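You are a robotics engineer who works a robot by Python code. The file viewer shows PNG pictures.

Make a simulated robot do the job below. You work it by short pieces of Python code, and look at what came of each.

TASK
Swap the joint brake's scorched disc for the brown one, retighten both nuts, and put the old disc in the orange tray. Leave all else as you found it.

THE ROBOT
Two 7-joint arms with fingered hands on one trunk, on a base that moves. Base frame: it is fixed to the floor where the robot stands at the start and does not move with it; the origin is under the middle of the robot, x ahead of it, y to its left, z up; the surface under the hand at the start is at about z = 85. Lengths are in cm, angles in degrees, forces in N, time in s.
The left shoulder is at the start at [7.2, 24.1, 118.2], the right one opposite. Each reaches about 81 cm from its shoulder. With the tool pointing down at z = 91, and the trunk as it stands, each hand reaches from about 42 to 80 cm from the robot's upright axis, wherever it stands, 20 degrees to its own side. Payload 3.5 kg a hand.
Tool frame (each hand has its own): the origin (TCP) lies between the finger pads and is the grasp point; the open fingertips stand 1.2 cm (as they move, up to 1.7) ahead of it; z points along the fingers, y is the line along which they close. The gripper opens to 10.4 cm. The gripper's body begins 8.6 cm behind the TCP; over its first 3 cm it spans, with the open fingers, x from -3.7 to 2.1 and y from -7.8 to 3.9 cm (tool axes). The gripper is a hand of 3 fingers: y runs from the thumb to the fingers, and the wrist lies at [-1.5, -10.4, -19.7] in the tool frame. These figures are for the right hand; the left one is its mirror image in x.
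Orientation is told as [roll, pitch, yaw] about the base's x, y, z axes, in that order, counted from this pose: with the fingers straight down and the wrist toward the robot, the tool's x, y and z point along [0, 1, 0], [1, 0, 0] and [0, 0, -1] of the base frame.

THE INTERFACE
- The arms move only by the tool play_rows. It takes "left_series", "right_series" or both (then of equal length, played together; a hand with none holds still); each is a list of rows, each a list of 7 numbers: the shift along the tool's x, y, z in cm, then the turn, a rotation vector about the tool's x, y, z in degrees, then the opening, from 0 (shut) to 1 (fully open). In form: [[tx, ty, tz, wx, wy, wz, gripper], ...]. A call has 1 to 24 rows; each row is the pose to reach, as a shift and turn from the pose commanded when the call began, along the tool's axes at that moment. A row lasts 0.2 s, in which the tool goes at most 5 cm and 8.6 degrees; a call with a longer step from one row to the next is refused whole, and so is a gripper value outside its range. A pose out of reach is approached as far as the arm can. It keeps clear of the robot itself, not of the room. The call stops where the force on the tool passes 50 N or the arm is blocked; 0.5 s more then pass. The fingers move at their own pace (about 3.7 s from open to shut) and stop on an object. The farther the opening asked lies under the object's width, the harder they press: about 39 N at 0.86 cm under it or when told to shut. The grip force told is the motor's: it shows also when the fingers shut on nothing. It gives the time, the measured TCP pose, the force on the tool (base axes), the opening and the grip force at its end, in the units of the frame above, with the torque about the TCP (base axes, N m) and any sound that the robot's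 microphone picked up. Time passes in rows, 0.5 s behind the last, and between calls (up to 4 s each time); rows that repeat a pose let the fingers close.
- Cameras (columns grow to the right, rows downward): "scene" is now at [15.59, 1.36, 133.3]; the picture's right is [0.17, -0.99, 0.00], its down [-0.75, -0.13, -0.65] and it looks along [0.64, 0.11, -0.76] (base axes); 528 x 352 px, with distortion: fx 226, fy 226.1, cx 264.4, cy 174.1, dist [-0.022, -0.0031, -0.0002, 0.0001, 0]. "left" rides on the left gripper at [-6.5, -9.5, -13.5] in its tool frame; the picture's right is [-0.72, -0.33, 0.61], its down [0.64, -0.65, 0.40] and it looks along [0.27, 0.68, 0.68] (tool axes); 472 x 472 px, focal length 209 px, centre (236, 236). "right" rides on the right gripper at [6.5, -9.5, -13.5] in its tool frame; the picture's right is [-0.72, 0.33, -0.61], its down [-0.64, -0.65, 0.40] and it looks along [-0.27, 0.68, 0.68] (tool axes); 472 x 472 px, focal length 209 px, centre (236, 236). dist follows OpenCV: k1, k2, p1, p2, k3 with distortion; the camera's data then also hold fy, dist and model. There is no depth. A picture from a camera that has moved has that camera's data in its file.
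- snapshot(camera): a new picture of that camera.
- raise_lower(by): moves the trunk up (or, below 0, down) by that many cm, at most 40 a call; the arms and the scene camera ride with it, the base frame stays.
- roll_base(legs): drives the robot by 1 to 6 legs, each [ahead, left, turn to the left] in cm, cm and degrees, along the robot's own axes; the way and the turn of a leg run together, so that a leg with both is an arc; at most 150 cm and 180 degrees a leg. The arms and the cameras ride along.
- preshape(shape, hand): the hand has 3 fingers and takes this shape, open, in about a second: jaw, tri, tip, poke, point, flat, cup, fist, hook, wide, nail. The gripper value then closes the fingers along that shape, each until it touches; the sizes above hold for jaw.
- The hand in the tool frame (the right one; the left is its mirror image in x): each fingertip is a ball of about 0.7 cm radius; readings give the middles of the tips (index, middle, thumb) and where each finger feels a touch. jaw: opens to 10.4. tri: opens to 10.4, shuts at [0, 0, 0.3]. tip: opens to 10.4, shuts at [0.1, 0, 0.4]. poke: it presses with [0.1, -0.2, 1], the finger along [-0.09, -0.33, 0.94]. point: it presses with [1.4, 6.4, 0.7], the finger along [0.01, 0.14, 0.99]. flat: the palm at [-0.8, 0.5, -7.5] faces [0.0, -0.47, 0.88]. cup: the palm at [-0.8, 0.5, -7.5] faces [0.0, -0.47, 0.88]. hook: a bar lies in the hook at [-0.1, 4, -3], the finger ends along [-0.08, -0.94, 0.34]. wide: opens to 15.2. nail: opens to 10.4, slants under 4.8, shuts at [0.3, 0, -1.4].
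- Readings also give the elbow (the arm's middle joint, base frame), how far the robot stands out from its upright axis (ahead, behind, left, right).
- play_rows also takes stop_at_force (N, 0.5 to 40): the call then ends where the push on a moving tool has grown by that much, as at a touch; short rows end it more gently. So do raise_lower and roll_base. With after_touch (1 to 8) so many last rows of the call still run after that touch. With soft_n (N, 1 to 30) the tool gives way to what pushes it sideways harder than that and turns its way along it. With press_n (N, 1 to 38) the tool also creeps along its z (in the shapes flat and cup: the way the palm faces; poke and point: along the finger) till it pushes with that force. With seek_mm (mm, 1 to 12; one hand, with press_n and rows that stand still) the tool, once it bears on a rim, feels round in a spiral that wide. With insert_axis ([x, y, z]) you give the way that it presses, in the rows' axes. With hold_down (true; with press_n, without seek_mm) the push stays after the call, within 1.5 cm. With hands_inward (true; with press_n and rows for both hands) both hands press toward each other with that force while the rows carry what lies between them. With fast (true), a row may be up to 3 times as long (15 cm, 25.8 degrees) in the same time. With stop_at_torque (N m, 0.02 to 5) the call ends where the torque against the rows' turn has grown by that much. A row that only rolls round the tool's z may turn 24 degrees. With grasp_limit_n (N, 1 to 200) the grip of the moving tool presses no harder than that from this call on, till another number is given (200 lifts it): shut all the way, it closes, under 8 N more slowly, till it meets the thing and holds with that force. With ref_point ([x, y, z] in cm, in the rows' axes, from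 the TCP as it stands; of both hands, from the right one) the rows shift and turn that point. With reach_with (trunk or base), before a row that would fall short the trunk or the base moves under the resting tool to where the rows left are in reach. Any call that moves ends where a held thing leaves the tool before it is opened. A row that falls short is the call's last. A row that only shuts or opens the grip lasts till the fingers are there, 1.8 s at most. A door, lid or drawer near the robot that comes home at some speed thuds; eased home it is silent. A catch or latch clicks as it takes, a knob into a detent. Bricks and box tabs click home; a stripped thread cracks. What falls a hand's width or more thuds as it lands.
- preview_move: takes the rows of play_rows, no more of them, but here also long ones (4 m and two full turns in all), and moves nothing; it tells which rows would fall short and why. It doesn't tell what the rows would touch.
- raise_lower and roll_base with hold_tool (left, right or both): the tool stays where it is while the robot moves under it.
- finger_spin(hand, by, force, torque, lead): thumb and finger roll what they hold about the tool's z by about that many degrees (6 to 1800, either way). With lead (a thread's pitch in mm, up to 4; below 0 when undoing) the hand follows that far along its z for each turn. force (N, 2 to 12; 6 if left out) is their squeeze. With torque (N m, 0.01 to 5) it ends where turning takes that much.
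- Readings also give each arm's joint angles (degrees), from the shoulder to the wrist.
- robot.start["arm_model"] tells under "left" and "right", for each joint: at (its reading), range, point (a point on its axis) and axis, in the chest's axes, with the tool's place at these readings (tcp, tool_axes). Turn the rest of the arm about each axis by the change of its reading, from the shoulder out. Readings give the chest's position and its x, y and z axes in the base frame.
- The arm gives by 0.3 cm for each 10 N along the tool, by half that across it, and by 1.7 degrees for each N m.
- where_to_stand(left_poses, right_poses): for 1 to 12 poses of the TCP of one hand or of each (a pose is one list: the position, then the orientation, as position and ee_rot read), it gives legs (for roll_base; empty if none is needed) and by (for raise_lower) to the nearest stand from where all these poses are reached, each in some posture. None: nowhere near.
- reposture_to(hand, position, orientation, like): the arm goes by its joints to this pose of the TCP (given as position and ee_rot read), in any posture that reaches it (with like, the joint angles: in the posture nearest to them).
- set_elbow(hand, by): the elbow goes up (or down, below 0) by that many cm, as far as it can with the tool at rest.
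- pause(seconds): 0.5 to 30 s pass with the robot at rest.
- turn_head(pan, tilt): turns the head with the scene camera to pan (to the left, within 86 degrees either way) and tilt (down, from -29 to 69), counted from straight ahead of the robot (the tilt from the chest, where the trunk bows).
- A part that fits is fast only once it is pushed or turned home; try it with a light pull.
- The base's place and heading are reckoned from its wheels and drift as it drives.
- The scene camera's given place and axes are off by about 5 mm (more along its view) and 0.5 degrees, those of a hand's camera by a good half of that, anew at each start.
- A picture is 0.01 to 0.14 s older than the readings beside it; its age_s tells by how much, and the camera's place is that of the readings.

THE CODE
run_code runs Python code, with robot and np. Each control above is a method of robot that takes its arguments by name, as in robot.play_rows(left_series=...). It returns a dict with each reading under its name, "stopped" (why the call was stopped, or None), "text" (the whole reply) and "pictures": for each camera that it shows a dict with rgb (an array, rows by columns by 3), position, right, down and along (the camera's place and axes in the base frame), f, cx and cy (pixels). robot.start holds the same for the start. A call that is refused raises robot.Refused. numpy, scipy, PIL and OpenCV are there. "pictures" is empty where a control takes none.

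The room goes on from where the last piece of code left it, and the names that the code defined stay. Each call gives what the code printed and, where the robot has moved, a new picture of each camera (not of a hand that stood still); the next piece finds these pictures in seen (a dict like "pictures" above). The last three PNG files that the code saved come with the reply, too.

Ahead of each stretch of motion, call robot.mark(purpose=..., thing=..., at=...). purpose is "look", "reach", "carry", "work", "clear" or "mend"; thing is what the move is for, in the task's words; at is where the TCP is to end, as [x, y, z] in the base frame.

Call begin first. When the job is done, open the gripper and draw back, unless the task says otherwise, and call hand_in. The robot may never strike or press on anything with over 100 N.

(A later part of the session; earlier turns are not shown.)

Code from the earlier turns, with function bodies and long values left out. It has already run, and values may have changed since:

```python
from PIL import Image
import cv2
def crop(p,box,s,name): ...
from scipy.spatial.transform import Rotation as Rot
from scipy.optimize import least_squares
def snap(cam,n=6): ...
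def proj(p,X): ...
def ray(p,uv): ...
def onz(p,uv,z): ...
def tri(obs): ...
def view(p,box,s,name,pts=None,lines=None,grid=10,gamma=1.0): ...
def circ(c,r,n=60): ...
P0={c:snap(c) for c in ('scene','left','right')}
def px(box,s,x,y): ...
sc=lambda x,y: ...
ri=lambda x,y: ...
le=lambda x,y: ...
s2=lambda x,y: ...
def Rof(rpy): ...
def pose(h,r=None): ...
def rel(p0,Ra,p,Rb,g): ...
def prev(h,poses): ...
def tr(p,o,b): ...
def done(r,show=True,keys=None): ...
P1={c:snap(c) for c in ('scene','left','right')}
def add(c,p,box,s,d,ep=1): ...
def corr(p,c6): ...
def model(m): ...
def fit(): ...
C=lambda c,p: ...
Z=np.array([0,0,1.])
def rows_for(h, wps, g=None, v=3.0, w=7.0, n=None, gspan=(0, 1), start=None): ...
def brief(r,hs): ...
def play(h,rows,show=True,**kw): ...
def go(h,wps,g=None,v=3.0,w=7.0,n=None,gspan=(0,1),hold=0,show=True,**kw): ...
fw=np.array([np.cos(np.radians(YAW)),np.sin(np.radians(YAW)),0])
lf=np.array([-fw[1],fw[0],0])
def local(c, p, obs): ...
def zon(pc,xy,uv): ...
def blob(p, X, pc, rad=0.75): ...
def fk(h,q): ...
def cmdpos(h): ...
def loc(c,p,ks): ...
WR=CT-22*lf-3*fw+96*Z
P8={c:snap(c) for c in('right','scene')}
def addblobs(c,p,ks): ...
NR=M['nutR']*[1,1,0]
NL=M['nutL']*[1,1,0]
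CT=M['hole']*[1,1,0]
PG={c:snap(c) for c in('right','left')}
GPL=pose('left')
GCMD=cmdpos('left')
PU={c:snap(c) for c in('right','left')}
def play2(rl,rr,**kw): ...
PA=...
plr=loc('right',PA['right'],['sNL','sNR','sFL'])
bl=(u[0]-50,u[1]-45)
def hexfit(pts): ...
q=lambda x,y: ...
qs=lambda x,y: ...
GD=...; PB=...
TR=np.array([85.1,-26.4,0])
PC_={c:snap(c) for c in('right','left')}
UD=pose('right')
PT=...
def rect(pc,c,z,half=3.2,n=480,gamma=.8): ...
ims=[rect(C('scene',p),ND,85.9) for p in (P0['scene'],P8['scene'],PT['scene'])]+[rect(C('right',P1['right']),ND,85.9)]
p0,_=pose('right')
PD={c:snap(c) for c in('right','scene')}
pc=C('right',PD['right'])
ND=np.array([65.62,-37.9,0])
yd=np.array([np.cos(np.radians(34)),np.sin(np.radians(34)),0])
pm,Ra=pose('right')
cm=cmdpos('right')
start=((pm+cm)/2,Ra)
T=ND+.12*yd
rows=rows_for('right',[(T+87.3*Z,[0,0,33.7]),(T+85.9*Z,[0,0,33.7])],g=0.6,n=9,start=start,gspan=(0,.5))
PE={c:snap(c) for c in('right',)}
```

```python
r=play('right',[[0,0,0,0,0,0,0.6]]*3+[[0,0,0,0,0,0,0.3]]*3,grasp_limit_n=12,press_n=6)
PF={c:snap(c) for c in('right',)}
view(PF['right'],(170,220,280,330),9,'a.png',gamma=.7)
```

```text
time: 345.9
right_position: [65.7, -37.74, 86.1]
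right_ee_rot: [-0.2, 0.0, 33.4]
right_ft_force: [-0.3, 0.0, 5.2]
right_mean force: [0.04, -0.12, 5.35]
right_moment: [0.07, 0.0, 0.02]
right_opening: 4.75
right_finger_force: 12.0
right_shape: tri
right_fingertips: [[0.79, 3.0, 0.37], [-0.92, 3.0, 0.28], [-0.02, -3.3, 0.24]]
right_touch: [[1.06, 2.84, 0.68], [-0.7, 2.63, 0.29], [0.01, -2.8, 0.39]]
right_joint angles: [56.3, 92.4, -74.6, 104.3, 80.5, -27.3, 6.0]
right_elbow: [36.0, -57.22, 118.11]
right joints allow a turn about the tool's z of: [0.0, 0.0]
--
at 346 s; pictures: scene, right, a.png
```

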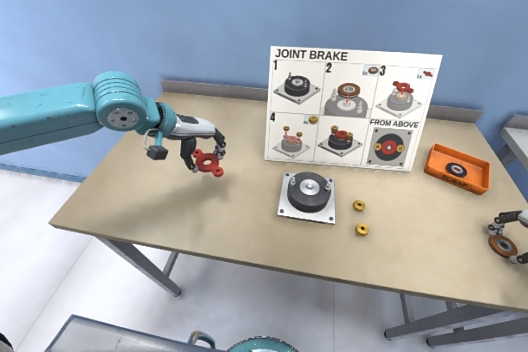

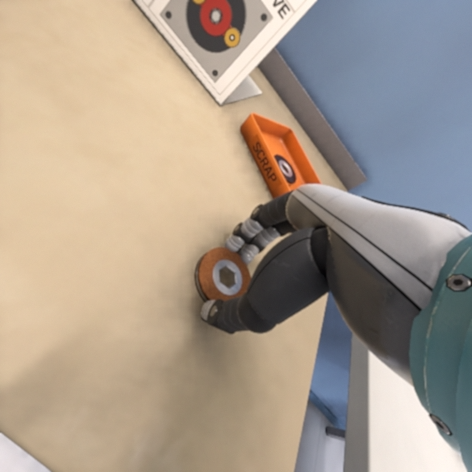

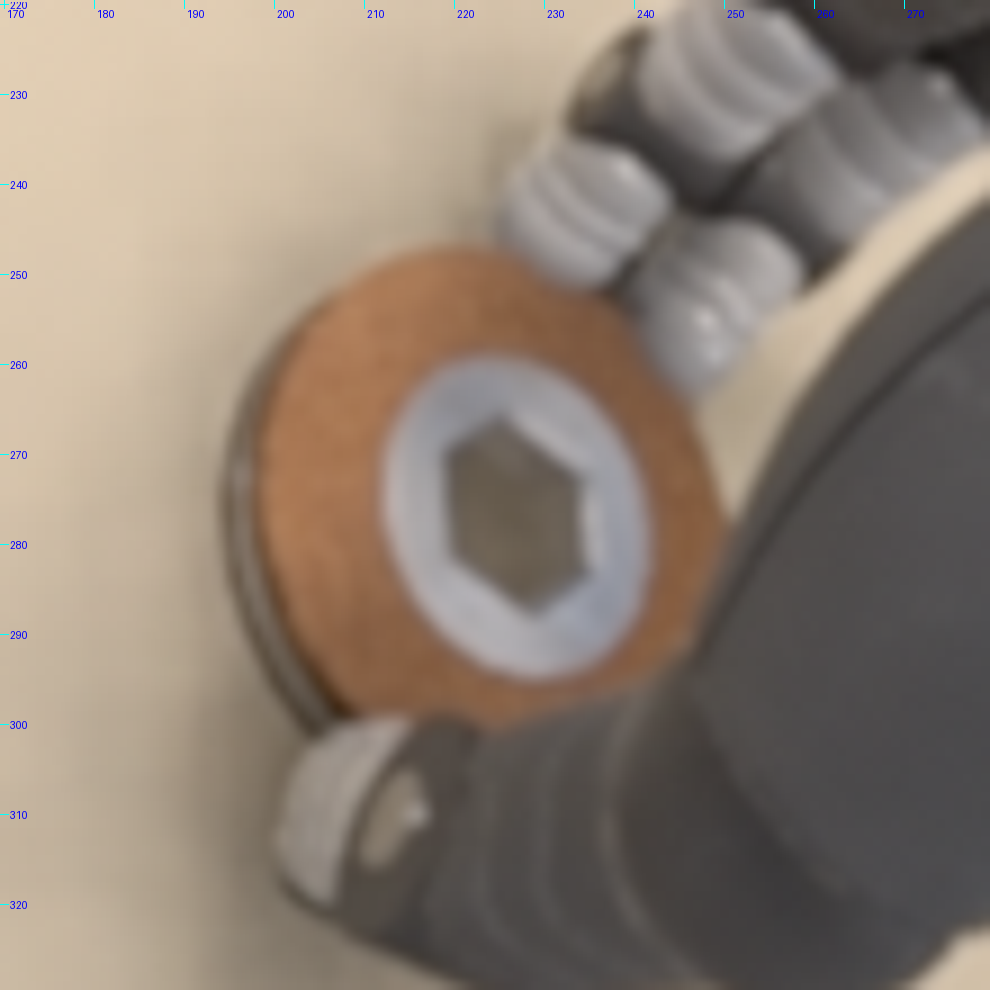

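```python
robot.mark(purpose='carry',thing='brown disc (onto the hub)',at=list(CT+90.7*Z))
r=play('right',[[0,0,-z,0,0,0,.3] for z in (.3,.8,1.5,2.3,3.1)])
PH={c:snap(c) for c in('right',)}
view(PH['right'],(170,220,280,330),9,'a.png',gamma=.7)
```

```text
time: 347.3
right_position: [65.6, -37.95, 89.06]
right_ee_rot: [-0.4, 0.3, 33.4]
right_ft_force: [0.0, -0.5, -0.6]
right_moment: [0.0, 0.0, 0.01]
right_opening: 4.7
right_finger_force: 12.0
right_shape: tri
right_fingertips: [[0.79, 3.0, 0.37], [-0.92, 3.0, 0.28], [-0.01, -3.23, 0.36]]
right_touch: [[0.73, 2.5, 0.41], [-0.65, 2.58, 0.27], [-0.09, -2.68, 0.25]]
right_joint angles: [58.0, 94.7, -71.7, 106.5, 83.2, -31.6, 4.8]
right_elbow: [35.52, -57.57, 118.88]
right joints allow a turn about the tool's z of: [0.0, 0.0]
--
at 347 s; pictures: scene, right, a.png
```

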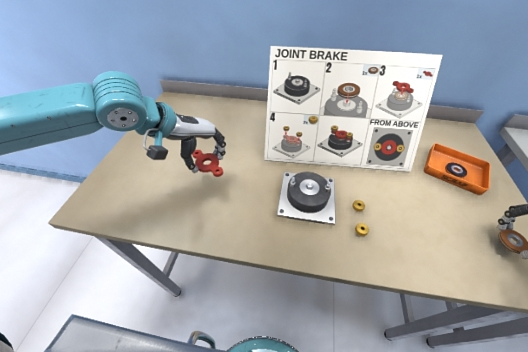

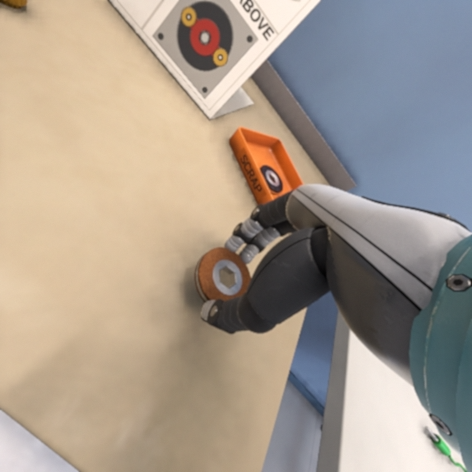

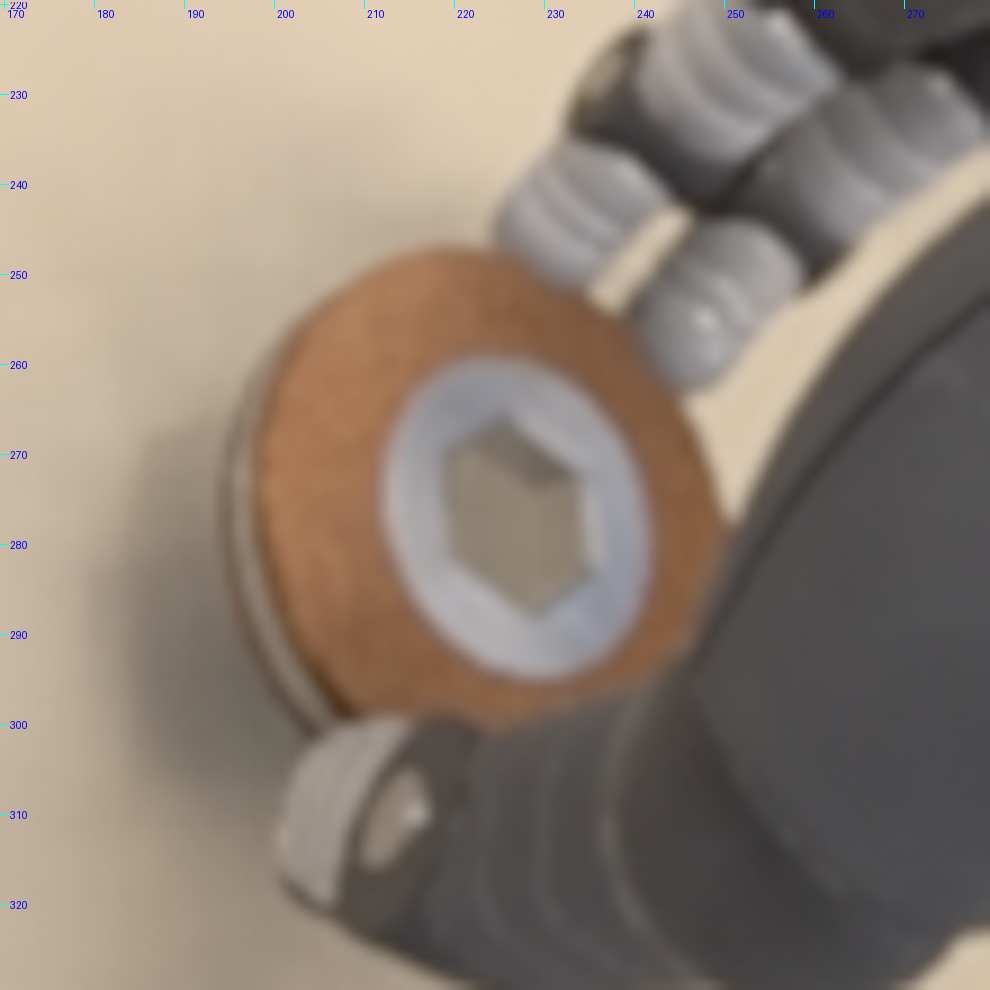

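```python
from scipy.ndimage import map_coordinates
def toolcam(h,p,ps):
    pc=C(h,p); p0,Ra=ps; q=dict(pc); q['position']=Ra.T@(pc['position']-p0)
    for k in('right','down','along'): q[k]=Ra.T@pc[k]
    return q
TC={'right':toolcam('right',PH['right'],pose('right'))}
print(TC['right']['position'],toolcam('right',PB['right'],GD)['position'],toolcam('right',PC_['right'],UD)['position'])
TC['right']['position']=np.mean([TC['right']['position'],toolcam('right',PB['right'],GD)['position'],toolcam('right',PC_['right'],UD)['position']],0)
def edges(pc,img,c,r0,r1,angs,sign):
    rs=np.linspace(r0,r1,61); out=[]
    for a in angs:
        X=np.array(c)+rs[:,None]*[np.cos(a),np.sin(a),0]; uv=proj(pc,X); v=map_coordinates(img,[uv[:,1],uv[:,0]],order=3)
        d=np.gradient(v)*sign; w=np.clip(d-.5*d.max(),0,None); out.append((rs*w).sum()/w.sum())
    return np.array(out)
def discpose(pc,rgb,c):
    img=rgb[:,:,2]; an=np.linspace(0,2*np.pi,72,endpoint=False); c=np.array(c,float)
    for _ in range(3):
        rr=edges(pc,img,c,1.25,1.95,an,-1); c[:2]+=2*np.array([(rr*np.cos(an)).mean(),(rr*np.sin(an)).mean()])
    e2=2*abs((rr*np.exp(2j*an)).mean())
    a2=np.linspace(0,2*np.pi,360,endpoint=False); S_=0
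    for rad in (.88,.92,.96,1.0):
        uv=proj(pc,c+rad*np.stack([np.cos(a2),np.sin(a2),0*a2],1)); v=map_coordinates(img,[uv[:,1],uv[:,0]],order=3); S_+=(-(v-v.mean())*np.exp(6j*a2)).sum()
    return c.round(3),round(rr.mean(),3),round(e2,3),round(np.degrees(np.angle(S_))/6,1)
for z in (-.1,0): print('old',discpose(TC['right'],PC_['right']['rgb'],[0,-.1,z]))
for z in (.2,.3,.4): print('new',discpose(TC['right'],PH['right']['rgb'],[0,-.1,z]),discpose(TC['right'],PF['right']['rgb'],[0,-.1,z]))
print('hub',discpose(plr,PA['right']['rgb'],CT+90.4*Z))
```

```text
[  6.34103755  -9.40813284 -13.47026441] [  6.29908318  -9.48431388 -13.54958835] [  6.61139996  -9.48084456 -13.51546817]
old (array([-0.058, -0.048, -0.1  ]), np.float64(1.531), np.float64(0.011), np.float64(-0.4))
old (array([-0.106,  0.022,  0.   ]), np.float64(1.543), np.float64(0.011), np.float64(-0.5))
new (array([0.033, 0.034, 0.2  ]), np.float64(1.521), np.float64(0.007), np.float64(-1.9)) (array([0.038, 0.034, 0.2  ]), np.float64(1.521), np.float64(0.007), np.float64(-1.0))
new (array([-0.014,  0.103,  0.3  ]), np.float64(1.532), np.float64(0.007), np.float64(-2.0)) (array([-0.009,  0.104,  0.3  ]), np.float64(1.532), np.float64(0.007), np.float64(-1.0))
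new (array([-0.06 ,  0.172,  0.4  ]), np.float64(1.543), np.float64(0.007), np.float64(-2.1)) (array([-0.055,  0.173,  0.4  ]), np.float64(1.543), np.float64(0.007), np.float64(-1.0))
hub (array([53.892,  5.592, 90.4  ]), np.float64(1.554), np.float64(0.011), np.float64(-8.4))
at 347 s; pictures: none, as the robot has not moved
```

```python
p0,_=pose('right'); OD=[0,0,21.7]; TD=CT+.03*fw-.05*lf
rows=rows_for('right',[(p0+[-.5,2.5,3.5],[0,0,33]),(TD-9*lf+95.3*Z,[0,0,24]),(TD-1.2*lf+94.9*Z,OD),(TD+93.6*Z,OD),(TD+91.9*Z,OD)],v=2.8,n=24)
t=robot.preview_move(right_series=rows)['text']; print(t,len(rows))
if 'every row' in t:
    r=play('right',rows)
    PI={c:snap(c) for c in('right','left','scene')}
    plr=loc('right',PI['right'],['sNL','sNR','sFL']); pll=loc('left',PI['left'],['sNL','sNR','sFL'])
    zt=pose('right')[0][2]-.28
    print(CT,cmdpos('right'))
    for dz in (-.1,0,.1): print(discpose(plr,PI['right']['rgb'],CT+(zt+dz)*Z),discpose(pll,PI['left']['rgb'],CT+(zt+dz)*Z))
    view(PI['right'],(170,220,280,330),9,'a.png',gamma=.7)
    view(PI['left'],(bl[0],bl[1]-10,bl[0]+120,bl[1]+100),9,'b.png',gamma=.6)
```

```text
every row is in reach
right fingertips at the last pose, as now bent (base frame): [[56.3, 7.6, 91.6], [57.0, 5.9, 91.7], [50.9, 4.4, 91.7]] 24
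time: 352.6
right_position: [53.96, 5.71, 92.02]
right_ee_rot: [0.2, -0.3, 22.1]
right_ft_force: [-0.4, -0.3, -0.7]
right_moment: [-0.01, 0.05, 0.02]
right_opening: 4.64
right_finger_force: 12.6
right_shape: tri
right_fingertips: [[0.79, 3.0, 0.37], [-0.92, 3.0, 0.28], [-0.12, -3.27, 0.28]]
right_touch: [[0.81, 2.51, 0.39], [-0.65, 2.6, 0.28], [-0.1, -2.8, 0.24]]
right_joint angles: [73.2, 20.4, -76.1, 109.8, 31.9, -96.5, 79.3]
right_elbow: [50.45, -26.83, 107.09]
right joints allow a turn about the tool's z of: [110.0, -210.0]
--
[array([ 0.77, -0.37]), array([ 0.35, -0.13]), array([ 0.41, -0.21])]
local [-0.03  0.01 -0.01  0.   -0.03 -0.04] 0.7
[array([ 1.25, -1.53]), array([ 0.93, -1.22]), array([ 0.79, -1.14])]
local [-0.09  0.12  0.01 -0.04 -0.03  0.02] 4.0
[53.85484541  5.59402422  0.        ] [53.84996984  5.66871536 91.98453107]
(array([54.032,  5.517, 91.64 ]), np.float64(1.544), np.float64(0.013), np.float64(-7.8)) (array([54.046,  5.418, 91.64 ]), np.float64(1.519), np.float64(0.024), np.float64(-10.5))
(array([53.95 ,  5.534, 91.74 ]), np.float64(1.533), np.float64(0.013), np.float64(-7.8)) (array([53.919,  5.526, 91.74 ]), np.float64(1.51), np.float64(0.024), np.float64(-10.6))
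(array([53.869,  5.551, 91.84 ]), np.float64(1.522), np.float64(0.013), np.float64(-7.8)) (array([53.791,  5.635, 91.84 ]), np.float64(1.501), np.float64(0.024), np.float64(-10.7))
at 353 s; pictures: scene, right, a.png, b.png
```

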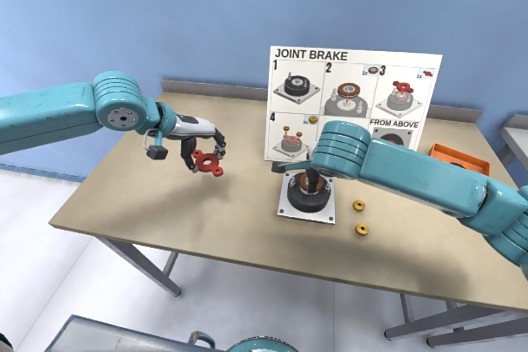

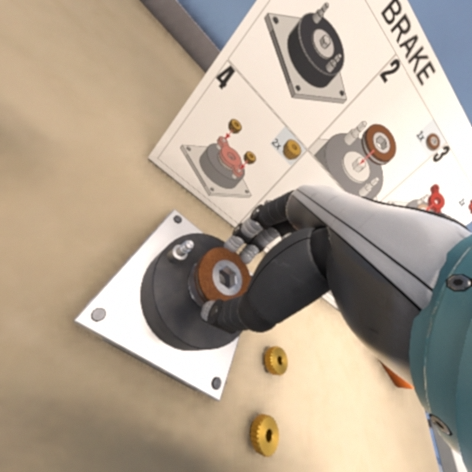

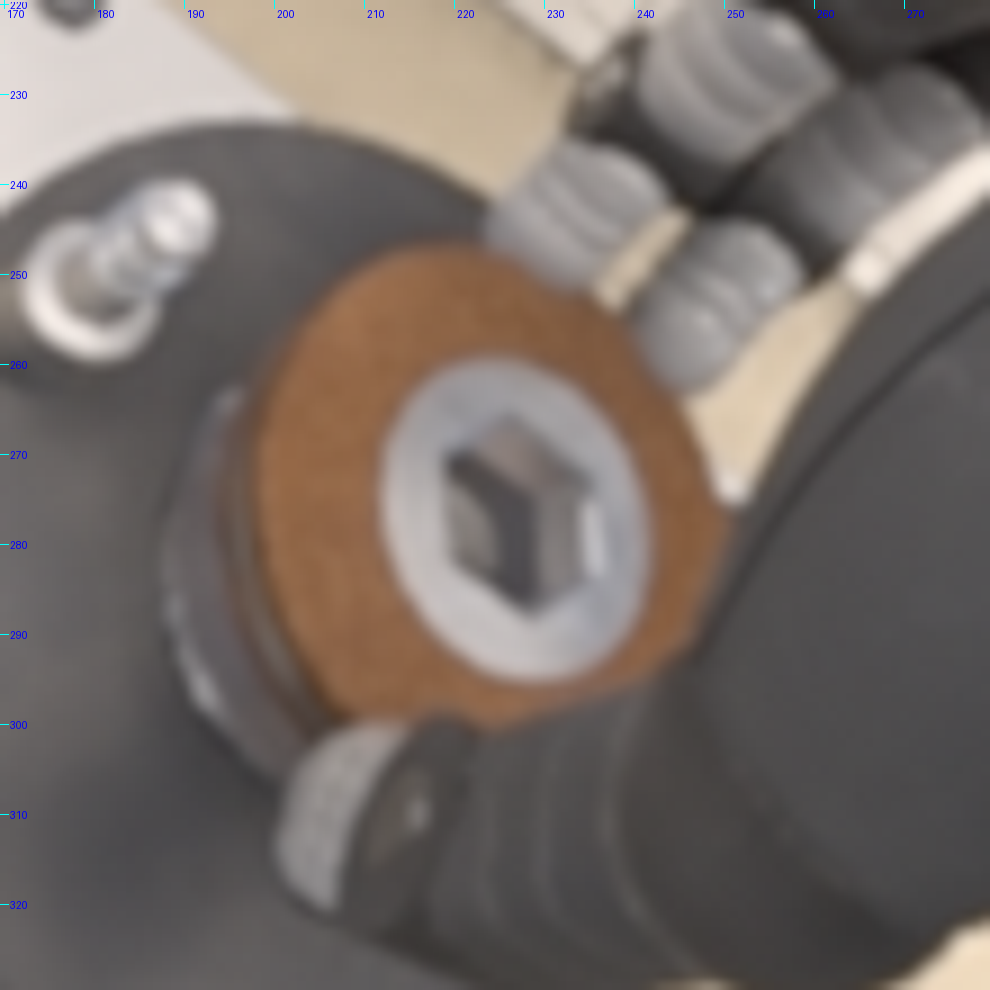

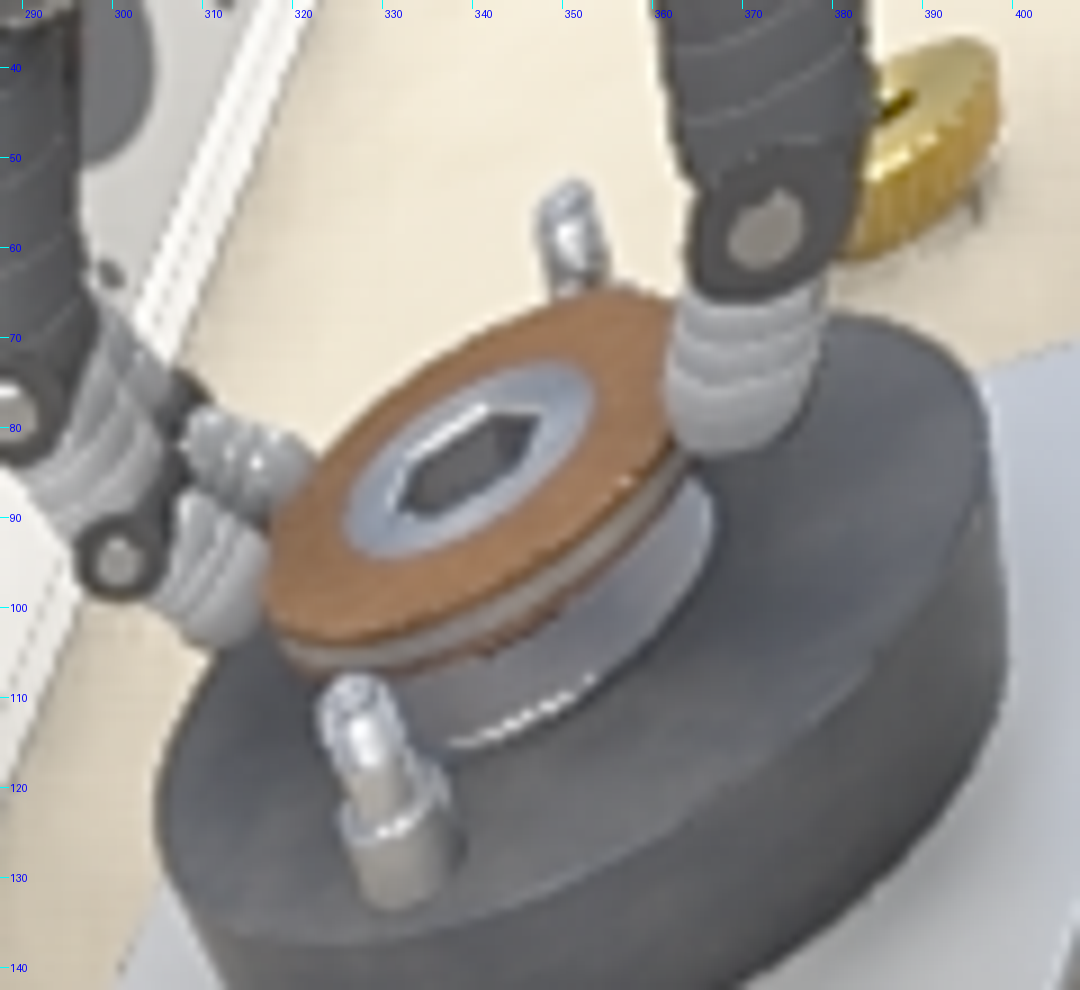

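```python
p0,Ra=pose('right'); d=Ra.T@np.array([-.06,.05,0])
r=play('right',[[float(d[0]),float(d[1]),z,0,0,0,.3] for z in np.arange(.15,1.6,.15)],stop_at_force=2.5)
def chk():
    global PI,plr,pll
    PI={c:snap(c) for c in('right','left')}
    plr=loc('right',PI['right'],['sNL','sNR','sFL']); pll=loc('left',PI['left'],['sNL','sNR','sFL'])
    zt=pose('right')[0][2]-.28
    for dz in (-.1,0,.1): print(discpose(plr,PI['right']['rgb'],CT+(zt+dz)*Z),discpose(pll,PI['left']['rgb'],CT+(zt+dz)*Z))
    view(PI['right'],(170,220,280,330),9,'a.png',gamma=.7)
    view(PI['left'],(bl[0],bl[1]-10,bl[0]+120,bl[1]+100),9,'b.png',gamma=.6)
chk()
```

```text
time: 354.4
right_position: [53.92, 5.7, 91.17]
right_ee_rot: [0.2, -0.3, 22.1]
right_ft_force: [-1.3, -1.2, -0.8]
right_moment: [-0.02, 0.03, -0.02]
right_opening: 4.65
right_finger_force: 12.4
right_shape: tri
right_fingertips: [[0.92, 2.89, 0.37], [-0.92, 3.0, 0.28], [-0.12, -3.27, 0.28]]
right_touch: [[0.77, 2.5, 0.41], [-0.77, 2.55, 0.29], [-0.13, -2.77, 0.26]]
right_joint angles: [72.4, 20.2, -76.6, 109.2, 31.0, -95.8, 79.4]
right_elbow: [50.39, -26.67, 106.86]
right joints allow a turn about the tool's z of: [110.0, -180.0]
stopped in row 7 (right hand): the force on the tool changed by as much as was asked; the commanded pose now lies on the row's line, as far along as the tool got
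--
[array([-1.36,  0.72]), array([-0.64,  1.  ]), array([-0.73,  0.17])]
local [ 0.04 -0.02  0.07  0.04  0.04 -0.  ] 0.9
[array([ 1.25, -1.5 ]), array([ 0.92, -1.16]), array([ 0.76, -1.19])]
local [-0.09  0.12  0.01 -0.04 -0.02  0.01] 4.3
(array([54.048,  5.573, 90.79 ]), np.float64(1.554), np.float64(0.014), np.float64(-7.3)) (array([54.099,  5.396, 90.79 ]), np.float64(1.525), np.float64(0.028), np.float64(-12.7))
(array([53.967,  5.59 , 90.89 ]), np.float64(1.543), np.float64(0.014), np.float64(-7.3)) (array([53.977,  5.499, 90.89 ]), np.float64(1.516), np.float64(0.028), np.float64(-13.4))
(array([53.885,  5.607, 90.99 ]), np.float64(1.532), np.float64(0.014), np.float64(-7.4)) (array([53.856,  5.603, 90.99 ]), np.float64(1.508), np.float64(0.028), np.float64(-14.0))
at 354 s; pictures: scene, right, a.png, b.png
```

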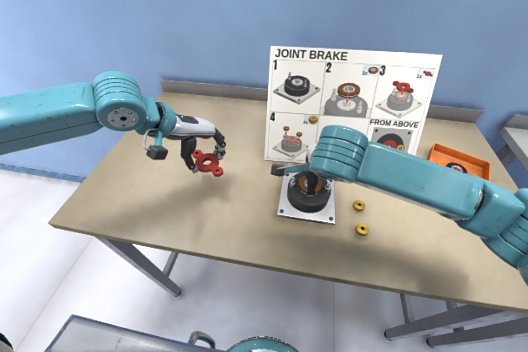

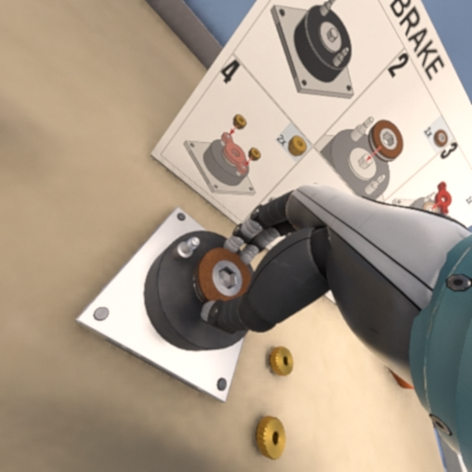

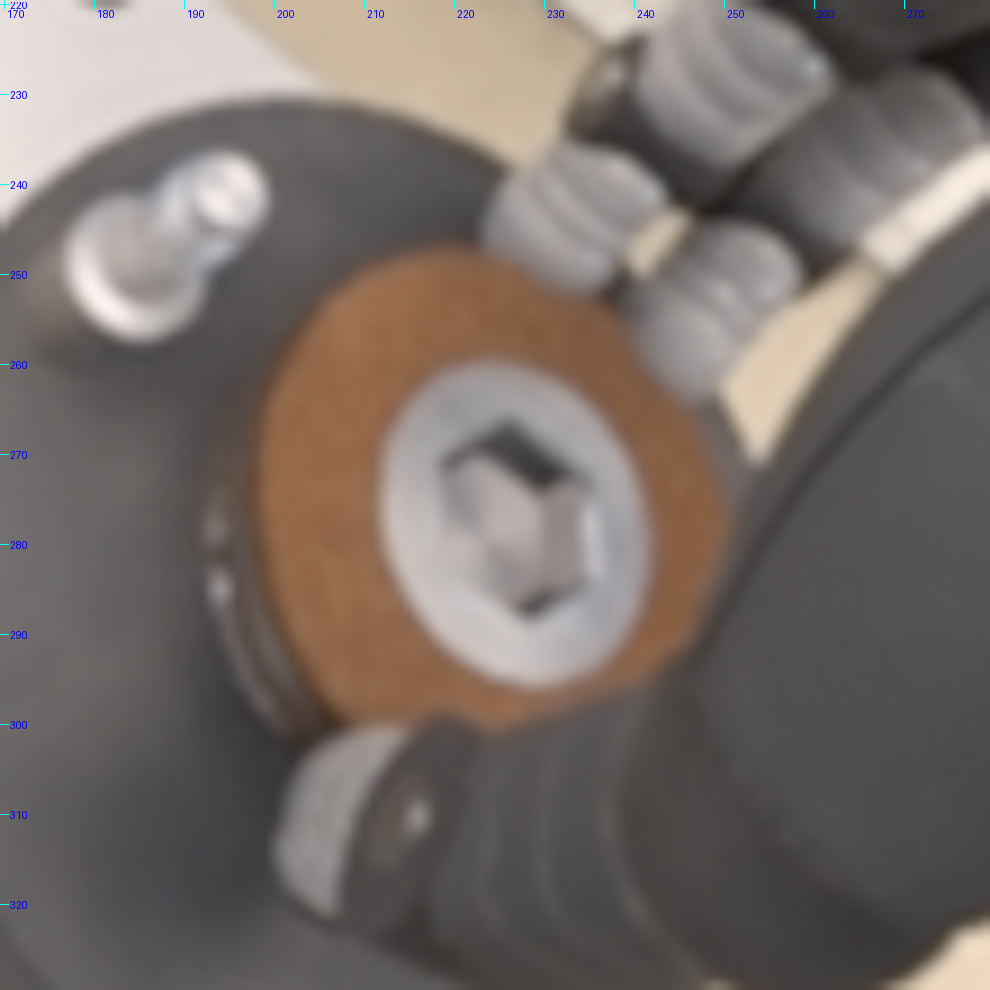

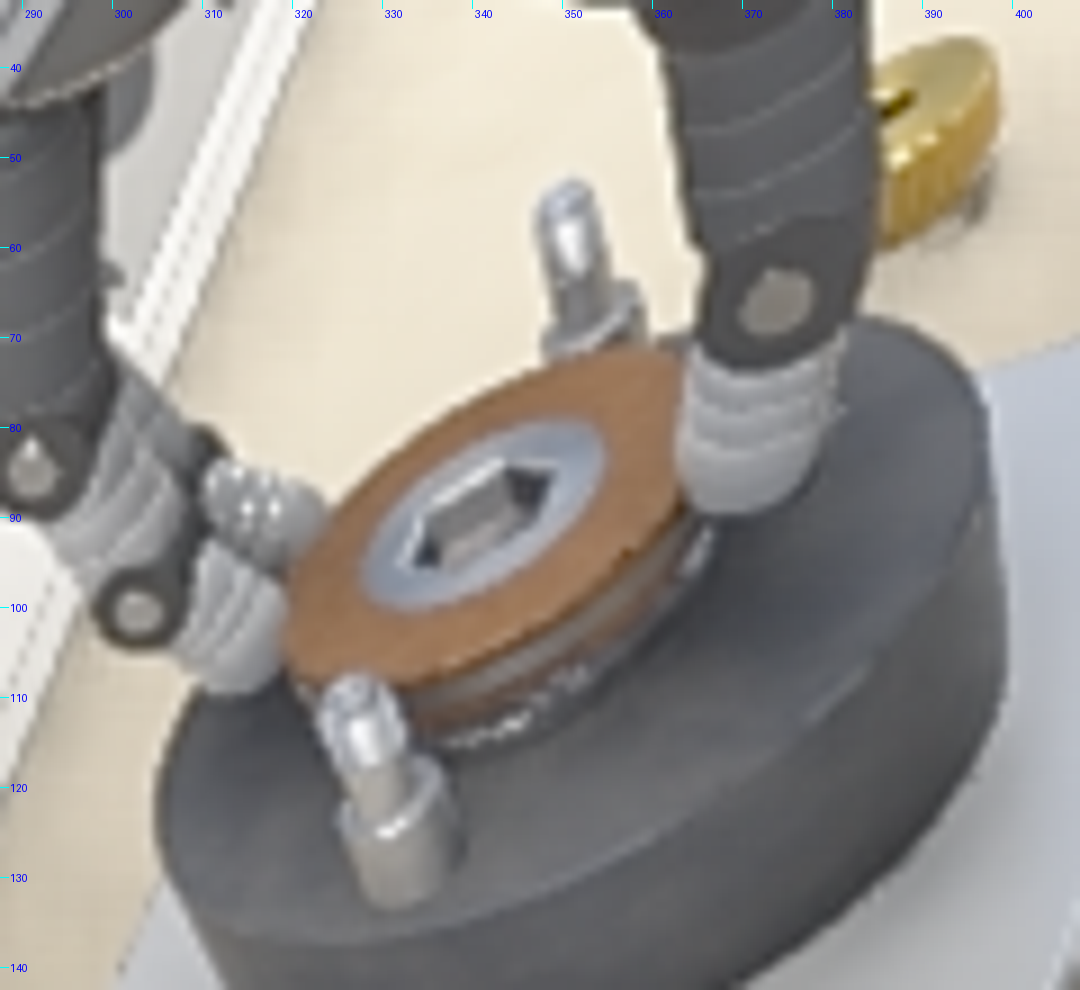

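```python
robot.mark(purpose='work',thing='brown disc (press home on the hub)',at=list(CT+90.65*Z))
p0,Ra=pose('right'); d=Ra.T@np.array([-.05,-.05,0])
r=play('right',[[float(d[0]),float(d[1]),0,0,0,0,.3]]*7,press_n=5)
chk()
```

```text
time: 356.0
right_position: [53.86, 5.64, 90.52]
right_ee_rot: [0.2, -0.3, 22.1]
right_ft_force: [-1.0, -1.3, 4.7]
right_mean force: [-0.15, -1.16, 2.17]
right_moment: [0.02, 0.05, -0.02]
right_opening: 4.72
right_finger_force: 12.2
right_shape: tri
right_fingertips: [[0.92, 2.89, 0.37], [-0.92, 3.0, 0.28], [-0.07, -3.26, 0.22]]
right_touch: [[0.68, 2.49, 0.43], [-0.71, 2.53, 0.36], [-0.09, -2.81, 0.33]]
right_joint angles: [71.7, 20.3, -77.0, 108.9, 30.1, -94.9, 79.5]
right_elbow: [50.07, -27.08, 106.22]
right joints allow a turn about the tool's z of: [110.0, -180.0]
--
[array([ 0.96, -0.46]), array([0.65, 0.06]), array([ 0.66, -0.13])]
local [-0.05  0.02  0.    0.04 -0.06 -0.05] 1.0
[array([ 1.32, -1.51]), array([ 1.01, -1.24]), array([ 0.8 , -1.21])]
local [-0.09  0.12  0.01 -0.05 -0.03  0.01] 4.1
(array([54.102,  5.572, 90.14 ]), np.float64(1.559), np.float64(0.008), np.float64(-6.2)) (array([54.169,  5.331, 90.14 ]), np.float64(1.53), np.float64(0.022), np.float64(-8.5))
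(array([54.019,  5.589, 90.24 ]), np.float64(1.548), np.float64(0.008), np.float64(-6.2)) (array([54.052,  5.432, 90.24 ]), np.float64(1.522), np.float64(0.022), np.float64(-8.5))
(array([53.937,  5.606, 90.34 ]), np.float64(1.537), np.float64(0.008), np.float64(-6.2)) (array([53.934,  5.532, 90.34 ]), np.float64(1.513), np.float64(0.022), np.float64(-8.4))
at 356 s; pictures: scene, right, a.png, b.png
```

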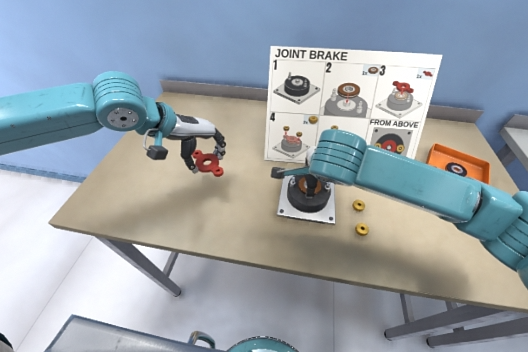

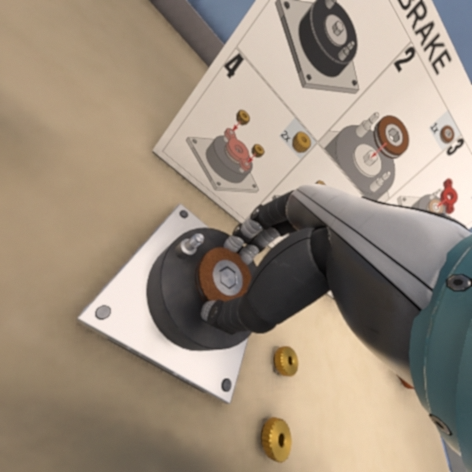

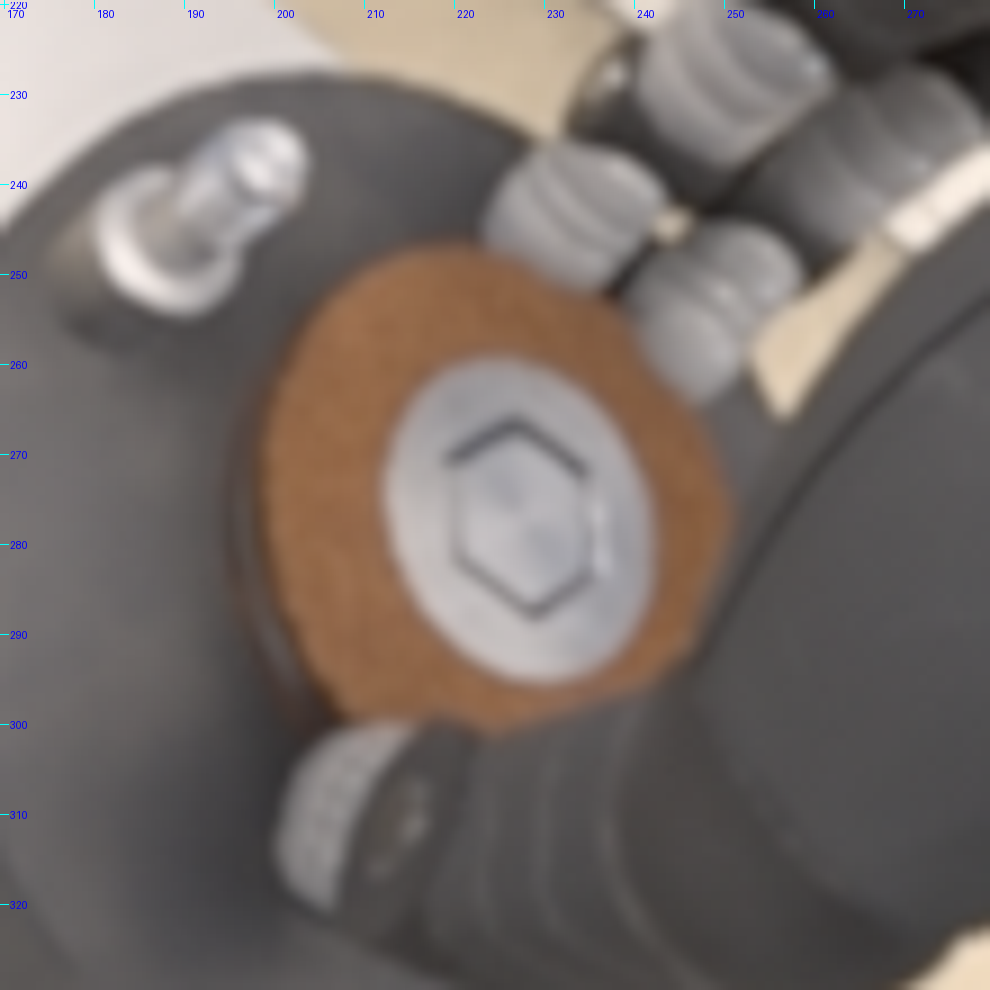

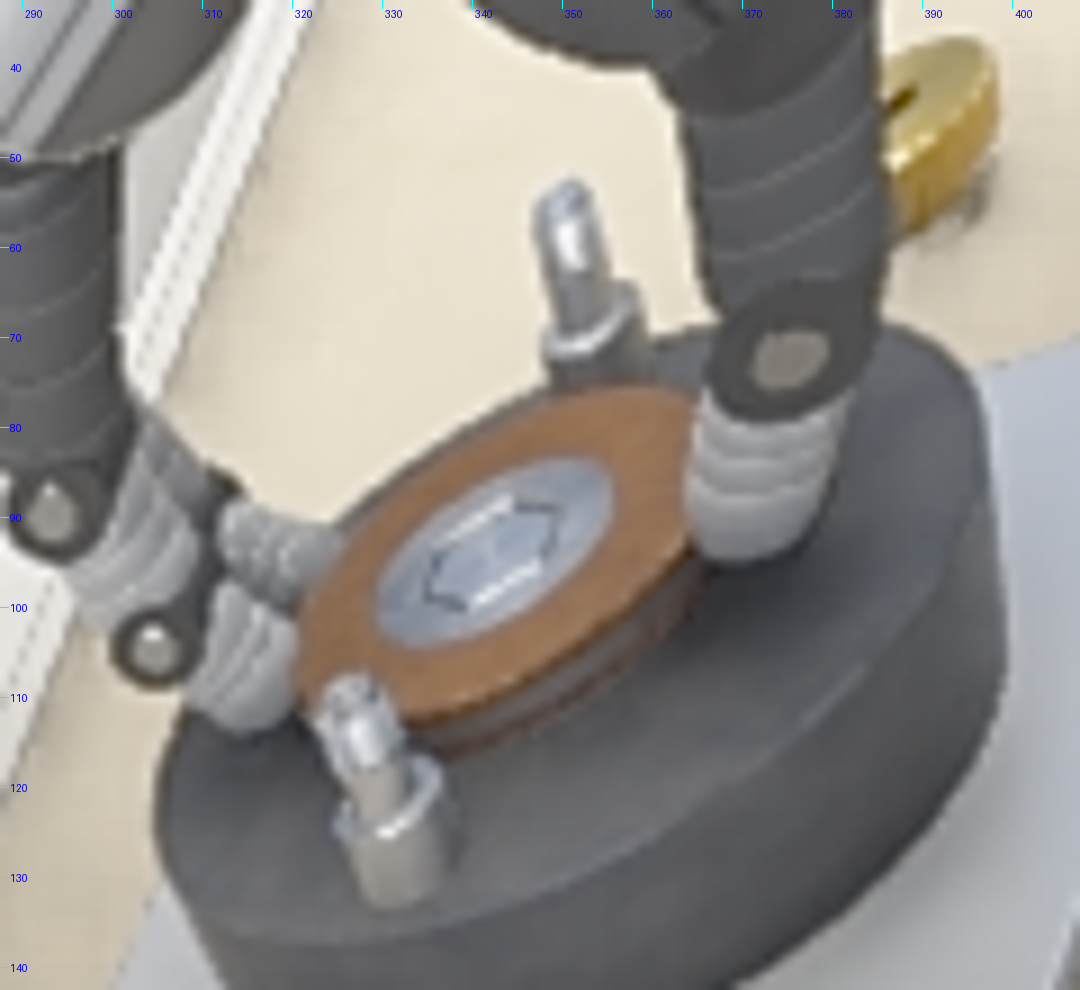

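```python
robot.mark(purpose='clear',thing='brown disc',at=list(WR))
r=play('right',[[0,0,-.1,0,0,0,0.6]]*2,show=False)
p0,_=pose('right')
robot.mark(purpose='carry',thing='red pressure plate (back onto the studs; the right hand draws aside)',at=list(CT+91.3*Z))
rr=rows_for('right',[(p0+3.5*Z,[0,0,22]),(p0+5*Z-4*lf,[0,0,28]),(WR,[0,0,60])],n=18)
GP=(GPL[0]+GCMD)/2*[1,1,0]; print(GP)
pm,Ra=pose('left'); start=((pm+cmdpos('left'))/2,Ra)
rl=[[0,0,0,0,0,0,.3]]*4+rows_for('left',[(GP+4*lf+94.8*Z,[0,0,20]),(GP+93.7*Z,[0,0,23])],n=16,start=start)
rr+=[rr[-1]]*2
t=robot.preview_move(left_series=rl,right_series=rr)['text']; print(t)
if 'every row' in t:
    r=play2(rl,rr)
    PJ={c:snap(c) for c in('right','left')}
    view(PJ['left'],(190,210,320,340),8,'a.png',gamma=.7)
    view(PJ['right'],(110,50,220,170),9,'b.png',gamma=.7)
```

```text
[53.86173644  5.60090507  0.        ]
every row is in reach
left fingertips at the last pose, as now bent (base frame): [[57.1, 6.0, 93.3], [56.3, 7.6, 93.3], [50.8, 4.2, 93.4]]
right fingertips at the last pose, as now bent (base frame): [[60.6, -12.1, 95.6], [62.1, -13.0, 95.6], [57.5, -19.2, 95.7]]
time: 362.6
left_position: [53.89, 5.41, 93.66]
left_ee_rot: [0.2, 0.1, 22.7]
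left_ft_force: [-0.5, 0.1, -0.7]
left_moment: [0.02, -0.01, 0.01]
left_opening: 4.77
left_finger_force: 14.2
left_shape: tri
left_fingertips: [[-0.91, 3.11, 0.39], [0.99, 3.06, 0.37], [-0.16, -3.39, 0.35]]
left_touch: [[-0.8, 2.6, 0.5], [0.72, 2.53, 0.44], [-0.12, -2.9, 0.27]]
left_joint angles: [86.7, 8.7, -87.6, 99.5, 42.0, -92.1, 88.4]
left_elbow: [30.71, 27.42, 112.63]
right_position: [59.49, -15.81, 95.92]
right_ee_rot: [0.1, -0.1, 59.7]
right_ft_force: [-0.8, 0.1, -0.1]
right_moment: [-0.01, 0.0, 0.02]
right_opening: 6.13
right_finger_force: 0.0
right_shape: tri
right_fingertips: [[0.88, 3.81, 0.38], [-0.91, 3.83, 0.33], [0.02, -3.85, 0.27]]
right_joint angles: [68.0, 70.7, -61.2, 121.8, 73.9, -58.8, 13.5]
right_elbow: [44.19, -51.33, 113.8]
left joints allow a turn about the tool's z of: [150.0, -90.0]
right joints allow a turn about the tool's z of: [140.0, -190.0]
--
at 363 s; pictures: scene, right, left, a.png, b.png
```

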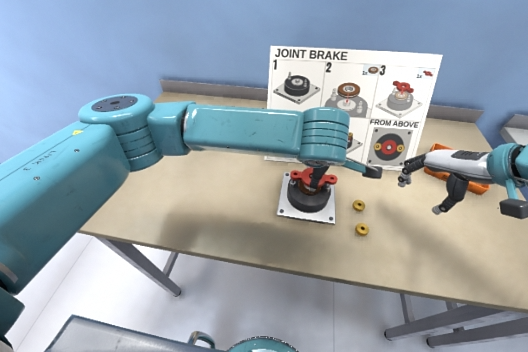

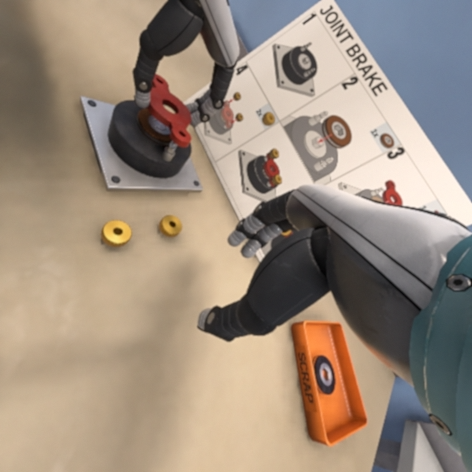

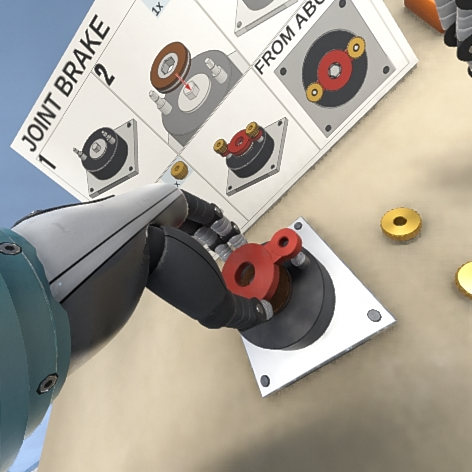

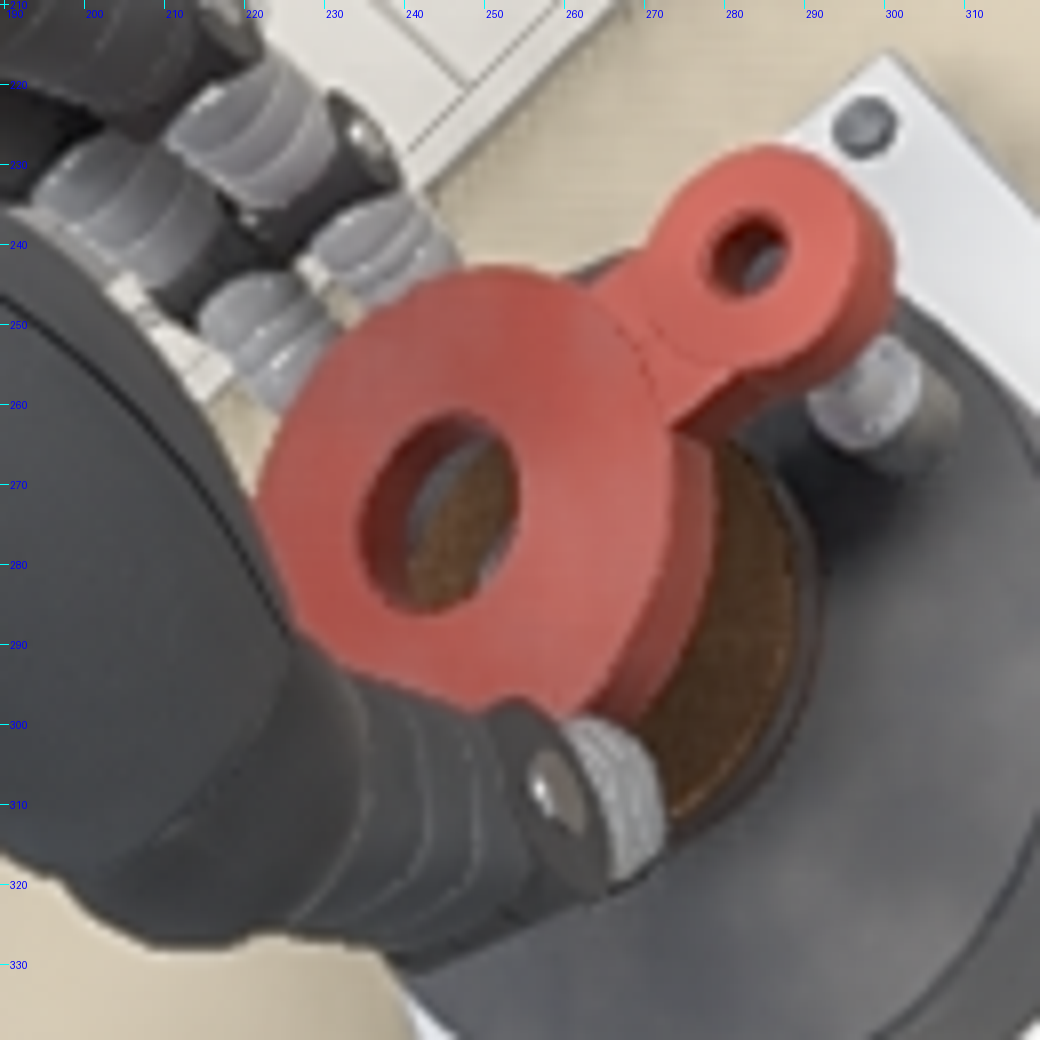

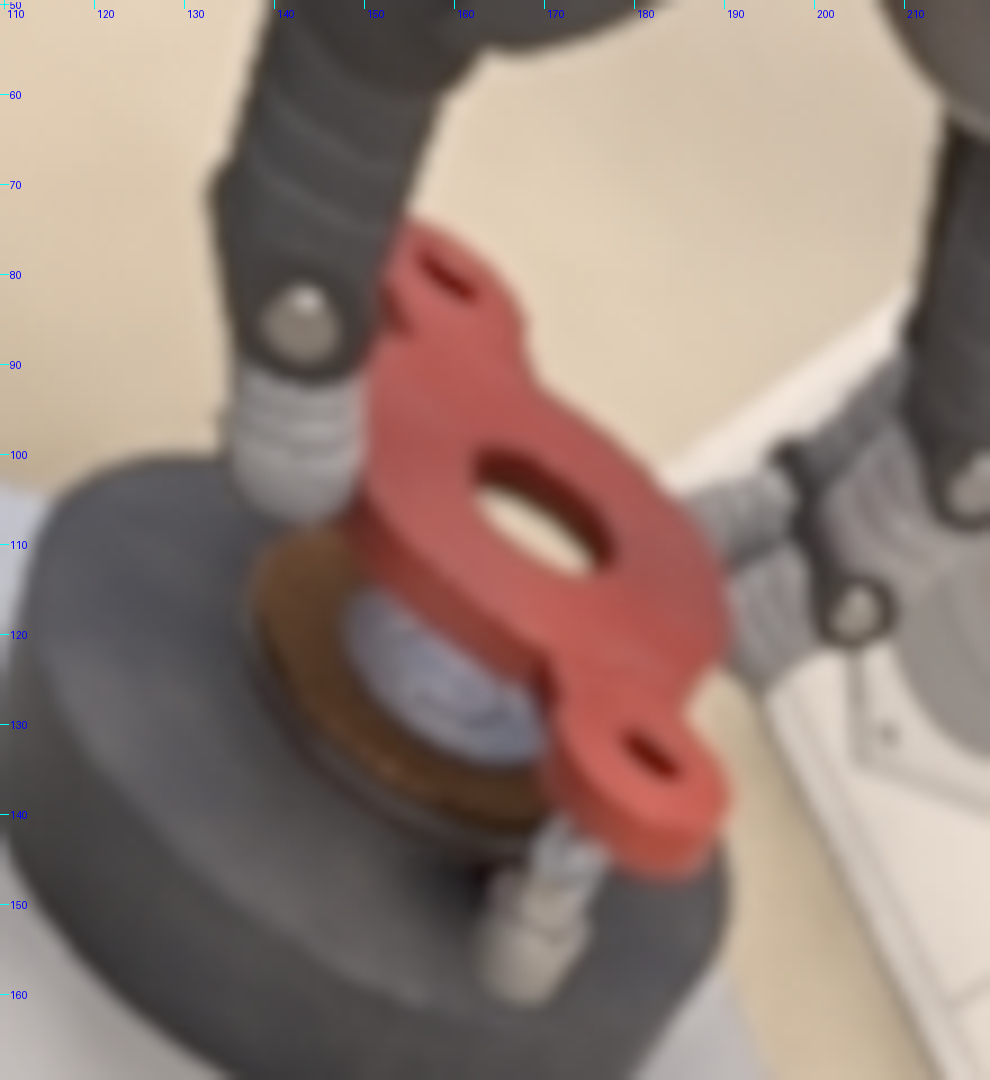

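```python
def platepose(Pp,oL,oR):
    a=loc('left',Pp['left'],['sNL','sNR','sFR']); b=loc('right',Pp['right'],['sNL','sNR','sFR'])
    pts={'c':[0,0,0],'R':[0,-4.19,0],'L':[0,4.19,0]}
    def W(x,k): return x[:3]+Rot.from_euler('xyz',[x[3],0,x[4]],degrees=True).apply(pts[k])
    f=lambda x:np.concatenate([proj(a,W(x,k))[0]-px((190,210),8,*v) for k,v in oL.items()]+[proj(b,W(x,k))[0]-px((110,50),9,*v) for k,v in oR.items()])
    s=least_squares(f,[*CT[:2],93.5,0,23]); x=s.x
    print('plate',x.round(2),'res',s.fun.round(1)); print(' L err',(W(x,'L')-NL).round(2),' R err',(W(x,'R')-NR).round(2)); return x
xg=platepose(PG,dict(c=(437,511),R=(749,256)),dict(c=(467,534+90)))
xu=platepose(PU,dict(c=(436,508),R=(750,256)),dict(c=(541,476),R=(644,729),L=(451,229)))
xj=platepose(PJ,dict(c=(440,513),R=(750,253)),dict(c=(545,511),R=(653,755),L=(448,276)))
print(cmdpos('left'))
```

```text
[array([ 1.49, -0.78]), array([ 2.28, -1.2 ]), array([ 1.26, -0.9 ])]
local [-0.1   0.09  0.04 -0.03 -0.07  0.04] 2.6
[array([-0.87, -0.34]), array([-0.86, -0.22]), array([-0.5 , -0.12])]
local [ 0.04  0.01  0.03 -0.01  0.06  0.01] 0.5
plate [53.81  5.41 91.42 -2.78 21.56] res [ 0.  0.  0. -0.  0. -0.]
 L err [ 5.000e-02 -1.500e-01  9.121e+01]  R err [-0.13 -0.21 91.62]
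[array([1.69, 0.41]), array([1.8 , 0.03]), array([1.12, 0.4 ])]
local [-0.11 -0.01 -0.01  0.07 -0.06  0.09] 2.7
[array([-0.87, -0.39]), array([-0.81, -0.22]), array([-0.55, -0.21])]
local [ 0.04  0.01  0.03 -0.03  0.06  0.02] 0.5
plate [53.87  5.41 94.04  1.02 23.33] res [-0.2  0.   0.2  0.   0.3 -0.3 -0.   0.2 -0.2  0.2]
 L err [-2.000e-02 -2.000e-01  9.411e+01]  R err [ 5.000e-02 -1.600e-01  9.396e+01]
[array([ 0.95, -0.95]), array([ 1.09, -1.11]), array([0.22, 0.02])]
local [-0.08  0.05 -0.05  0.03  0.    0.09] 6.6
[array([-0.32, -0.9 ]), array([-0.43, -0.66]), array([-0.39, -0.4 ])]
local [ 0.02  0.04  0.01 -0.04  0.05 -0.07] 1.0
plate [53.97  5.18 93.75 -1.23 22.88] res [ 0.  -0.  -0.  -0.   0.1 -0.3 -0.1  0.2 -0.1  0.1]
 L err [ 0.11 -0.42 93.66]  R err [ 0.12 -0.41 93.84]
[53.87379383  5.6066406  93.75162033]
at 363 s; pictures: scene
```

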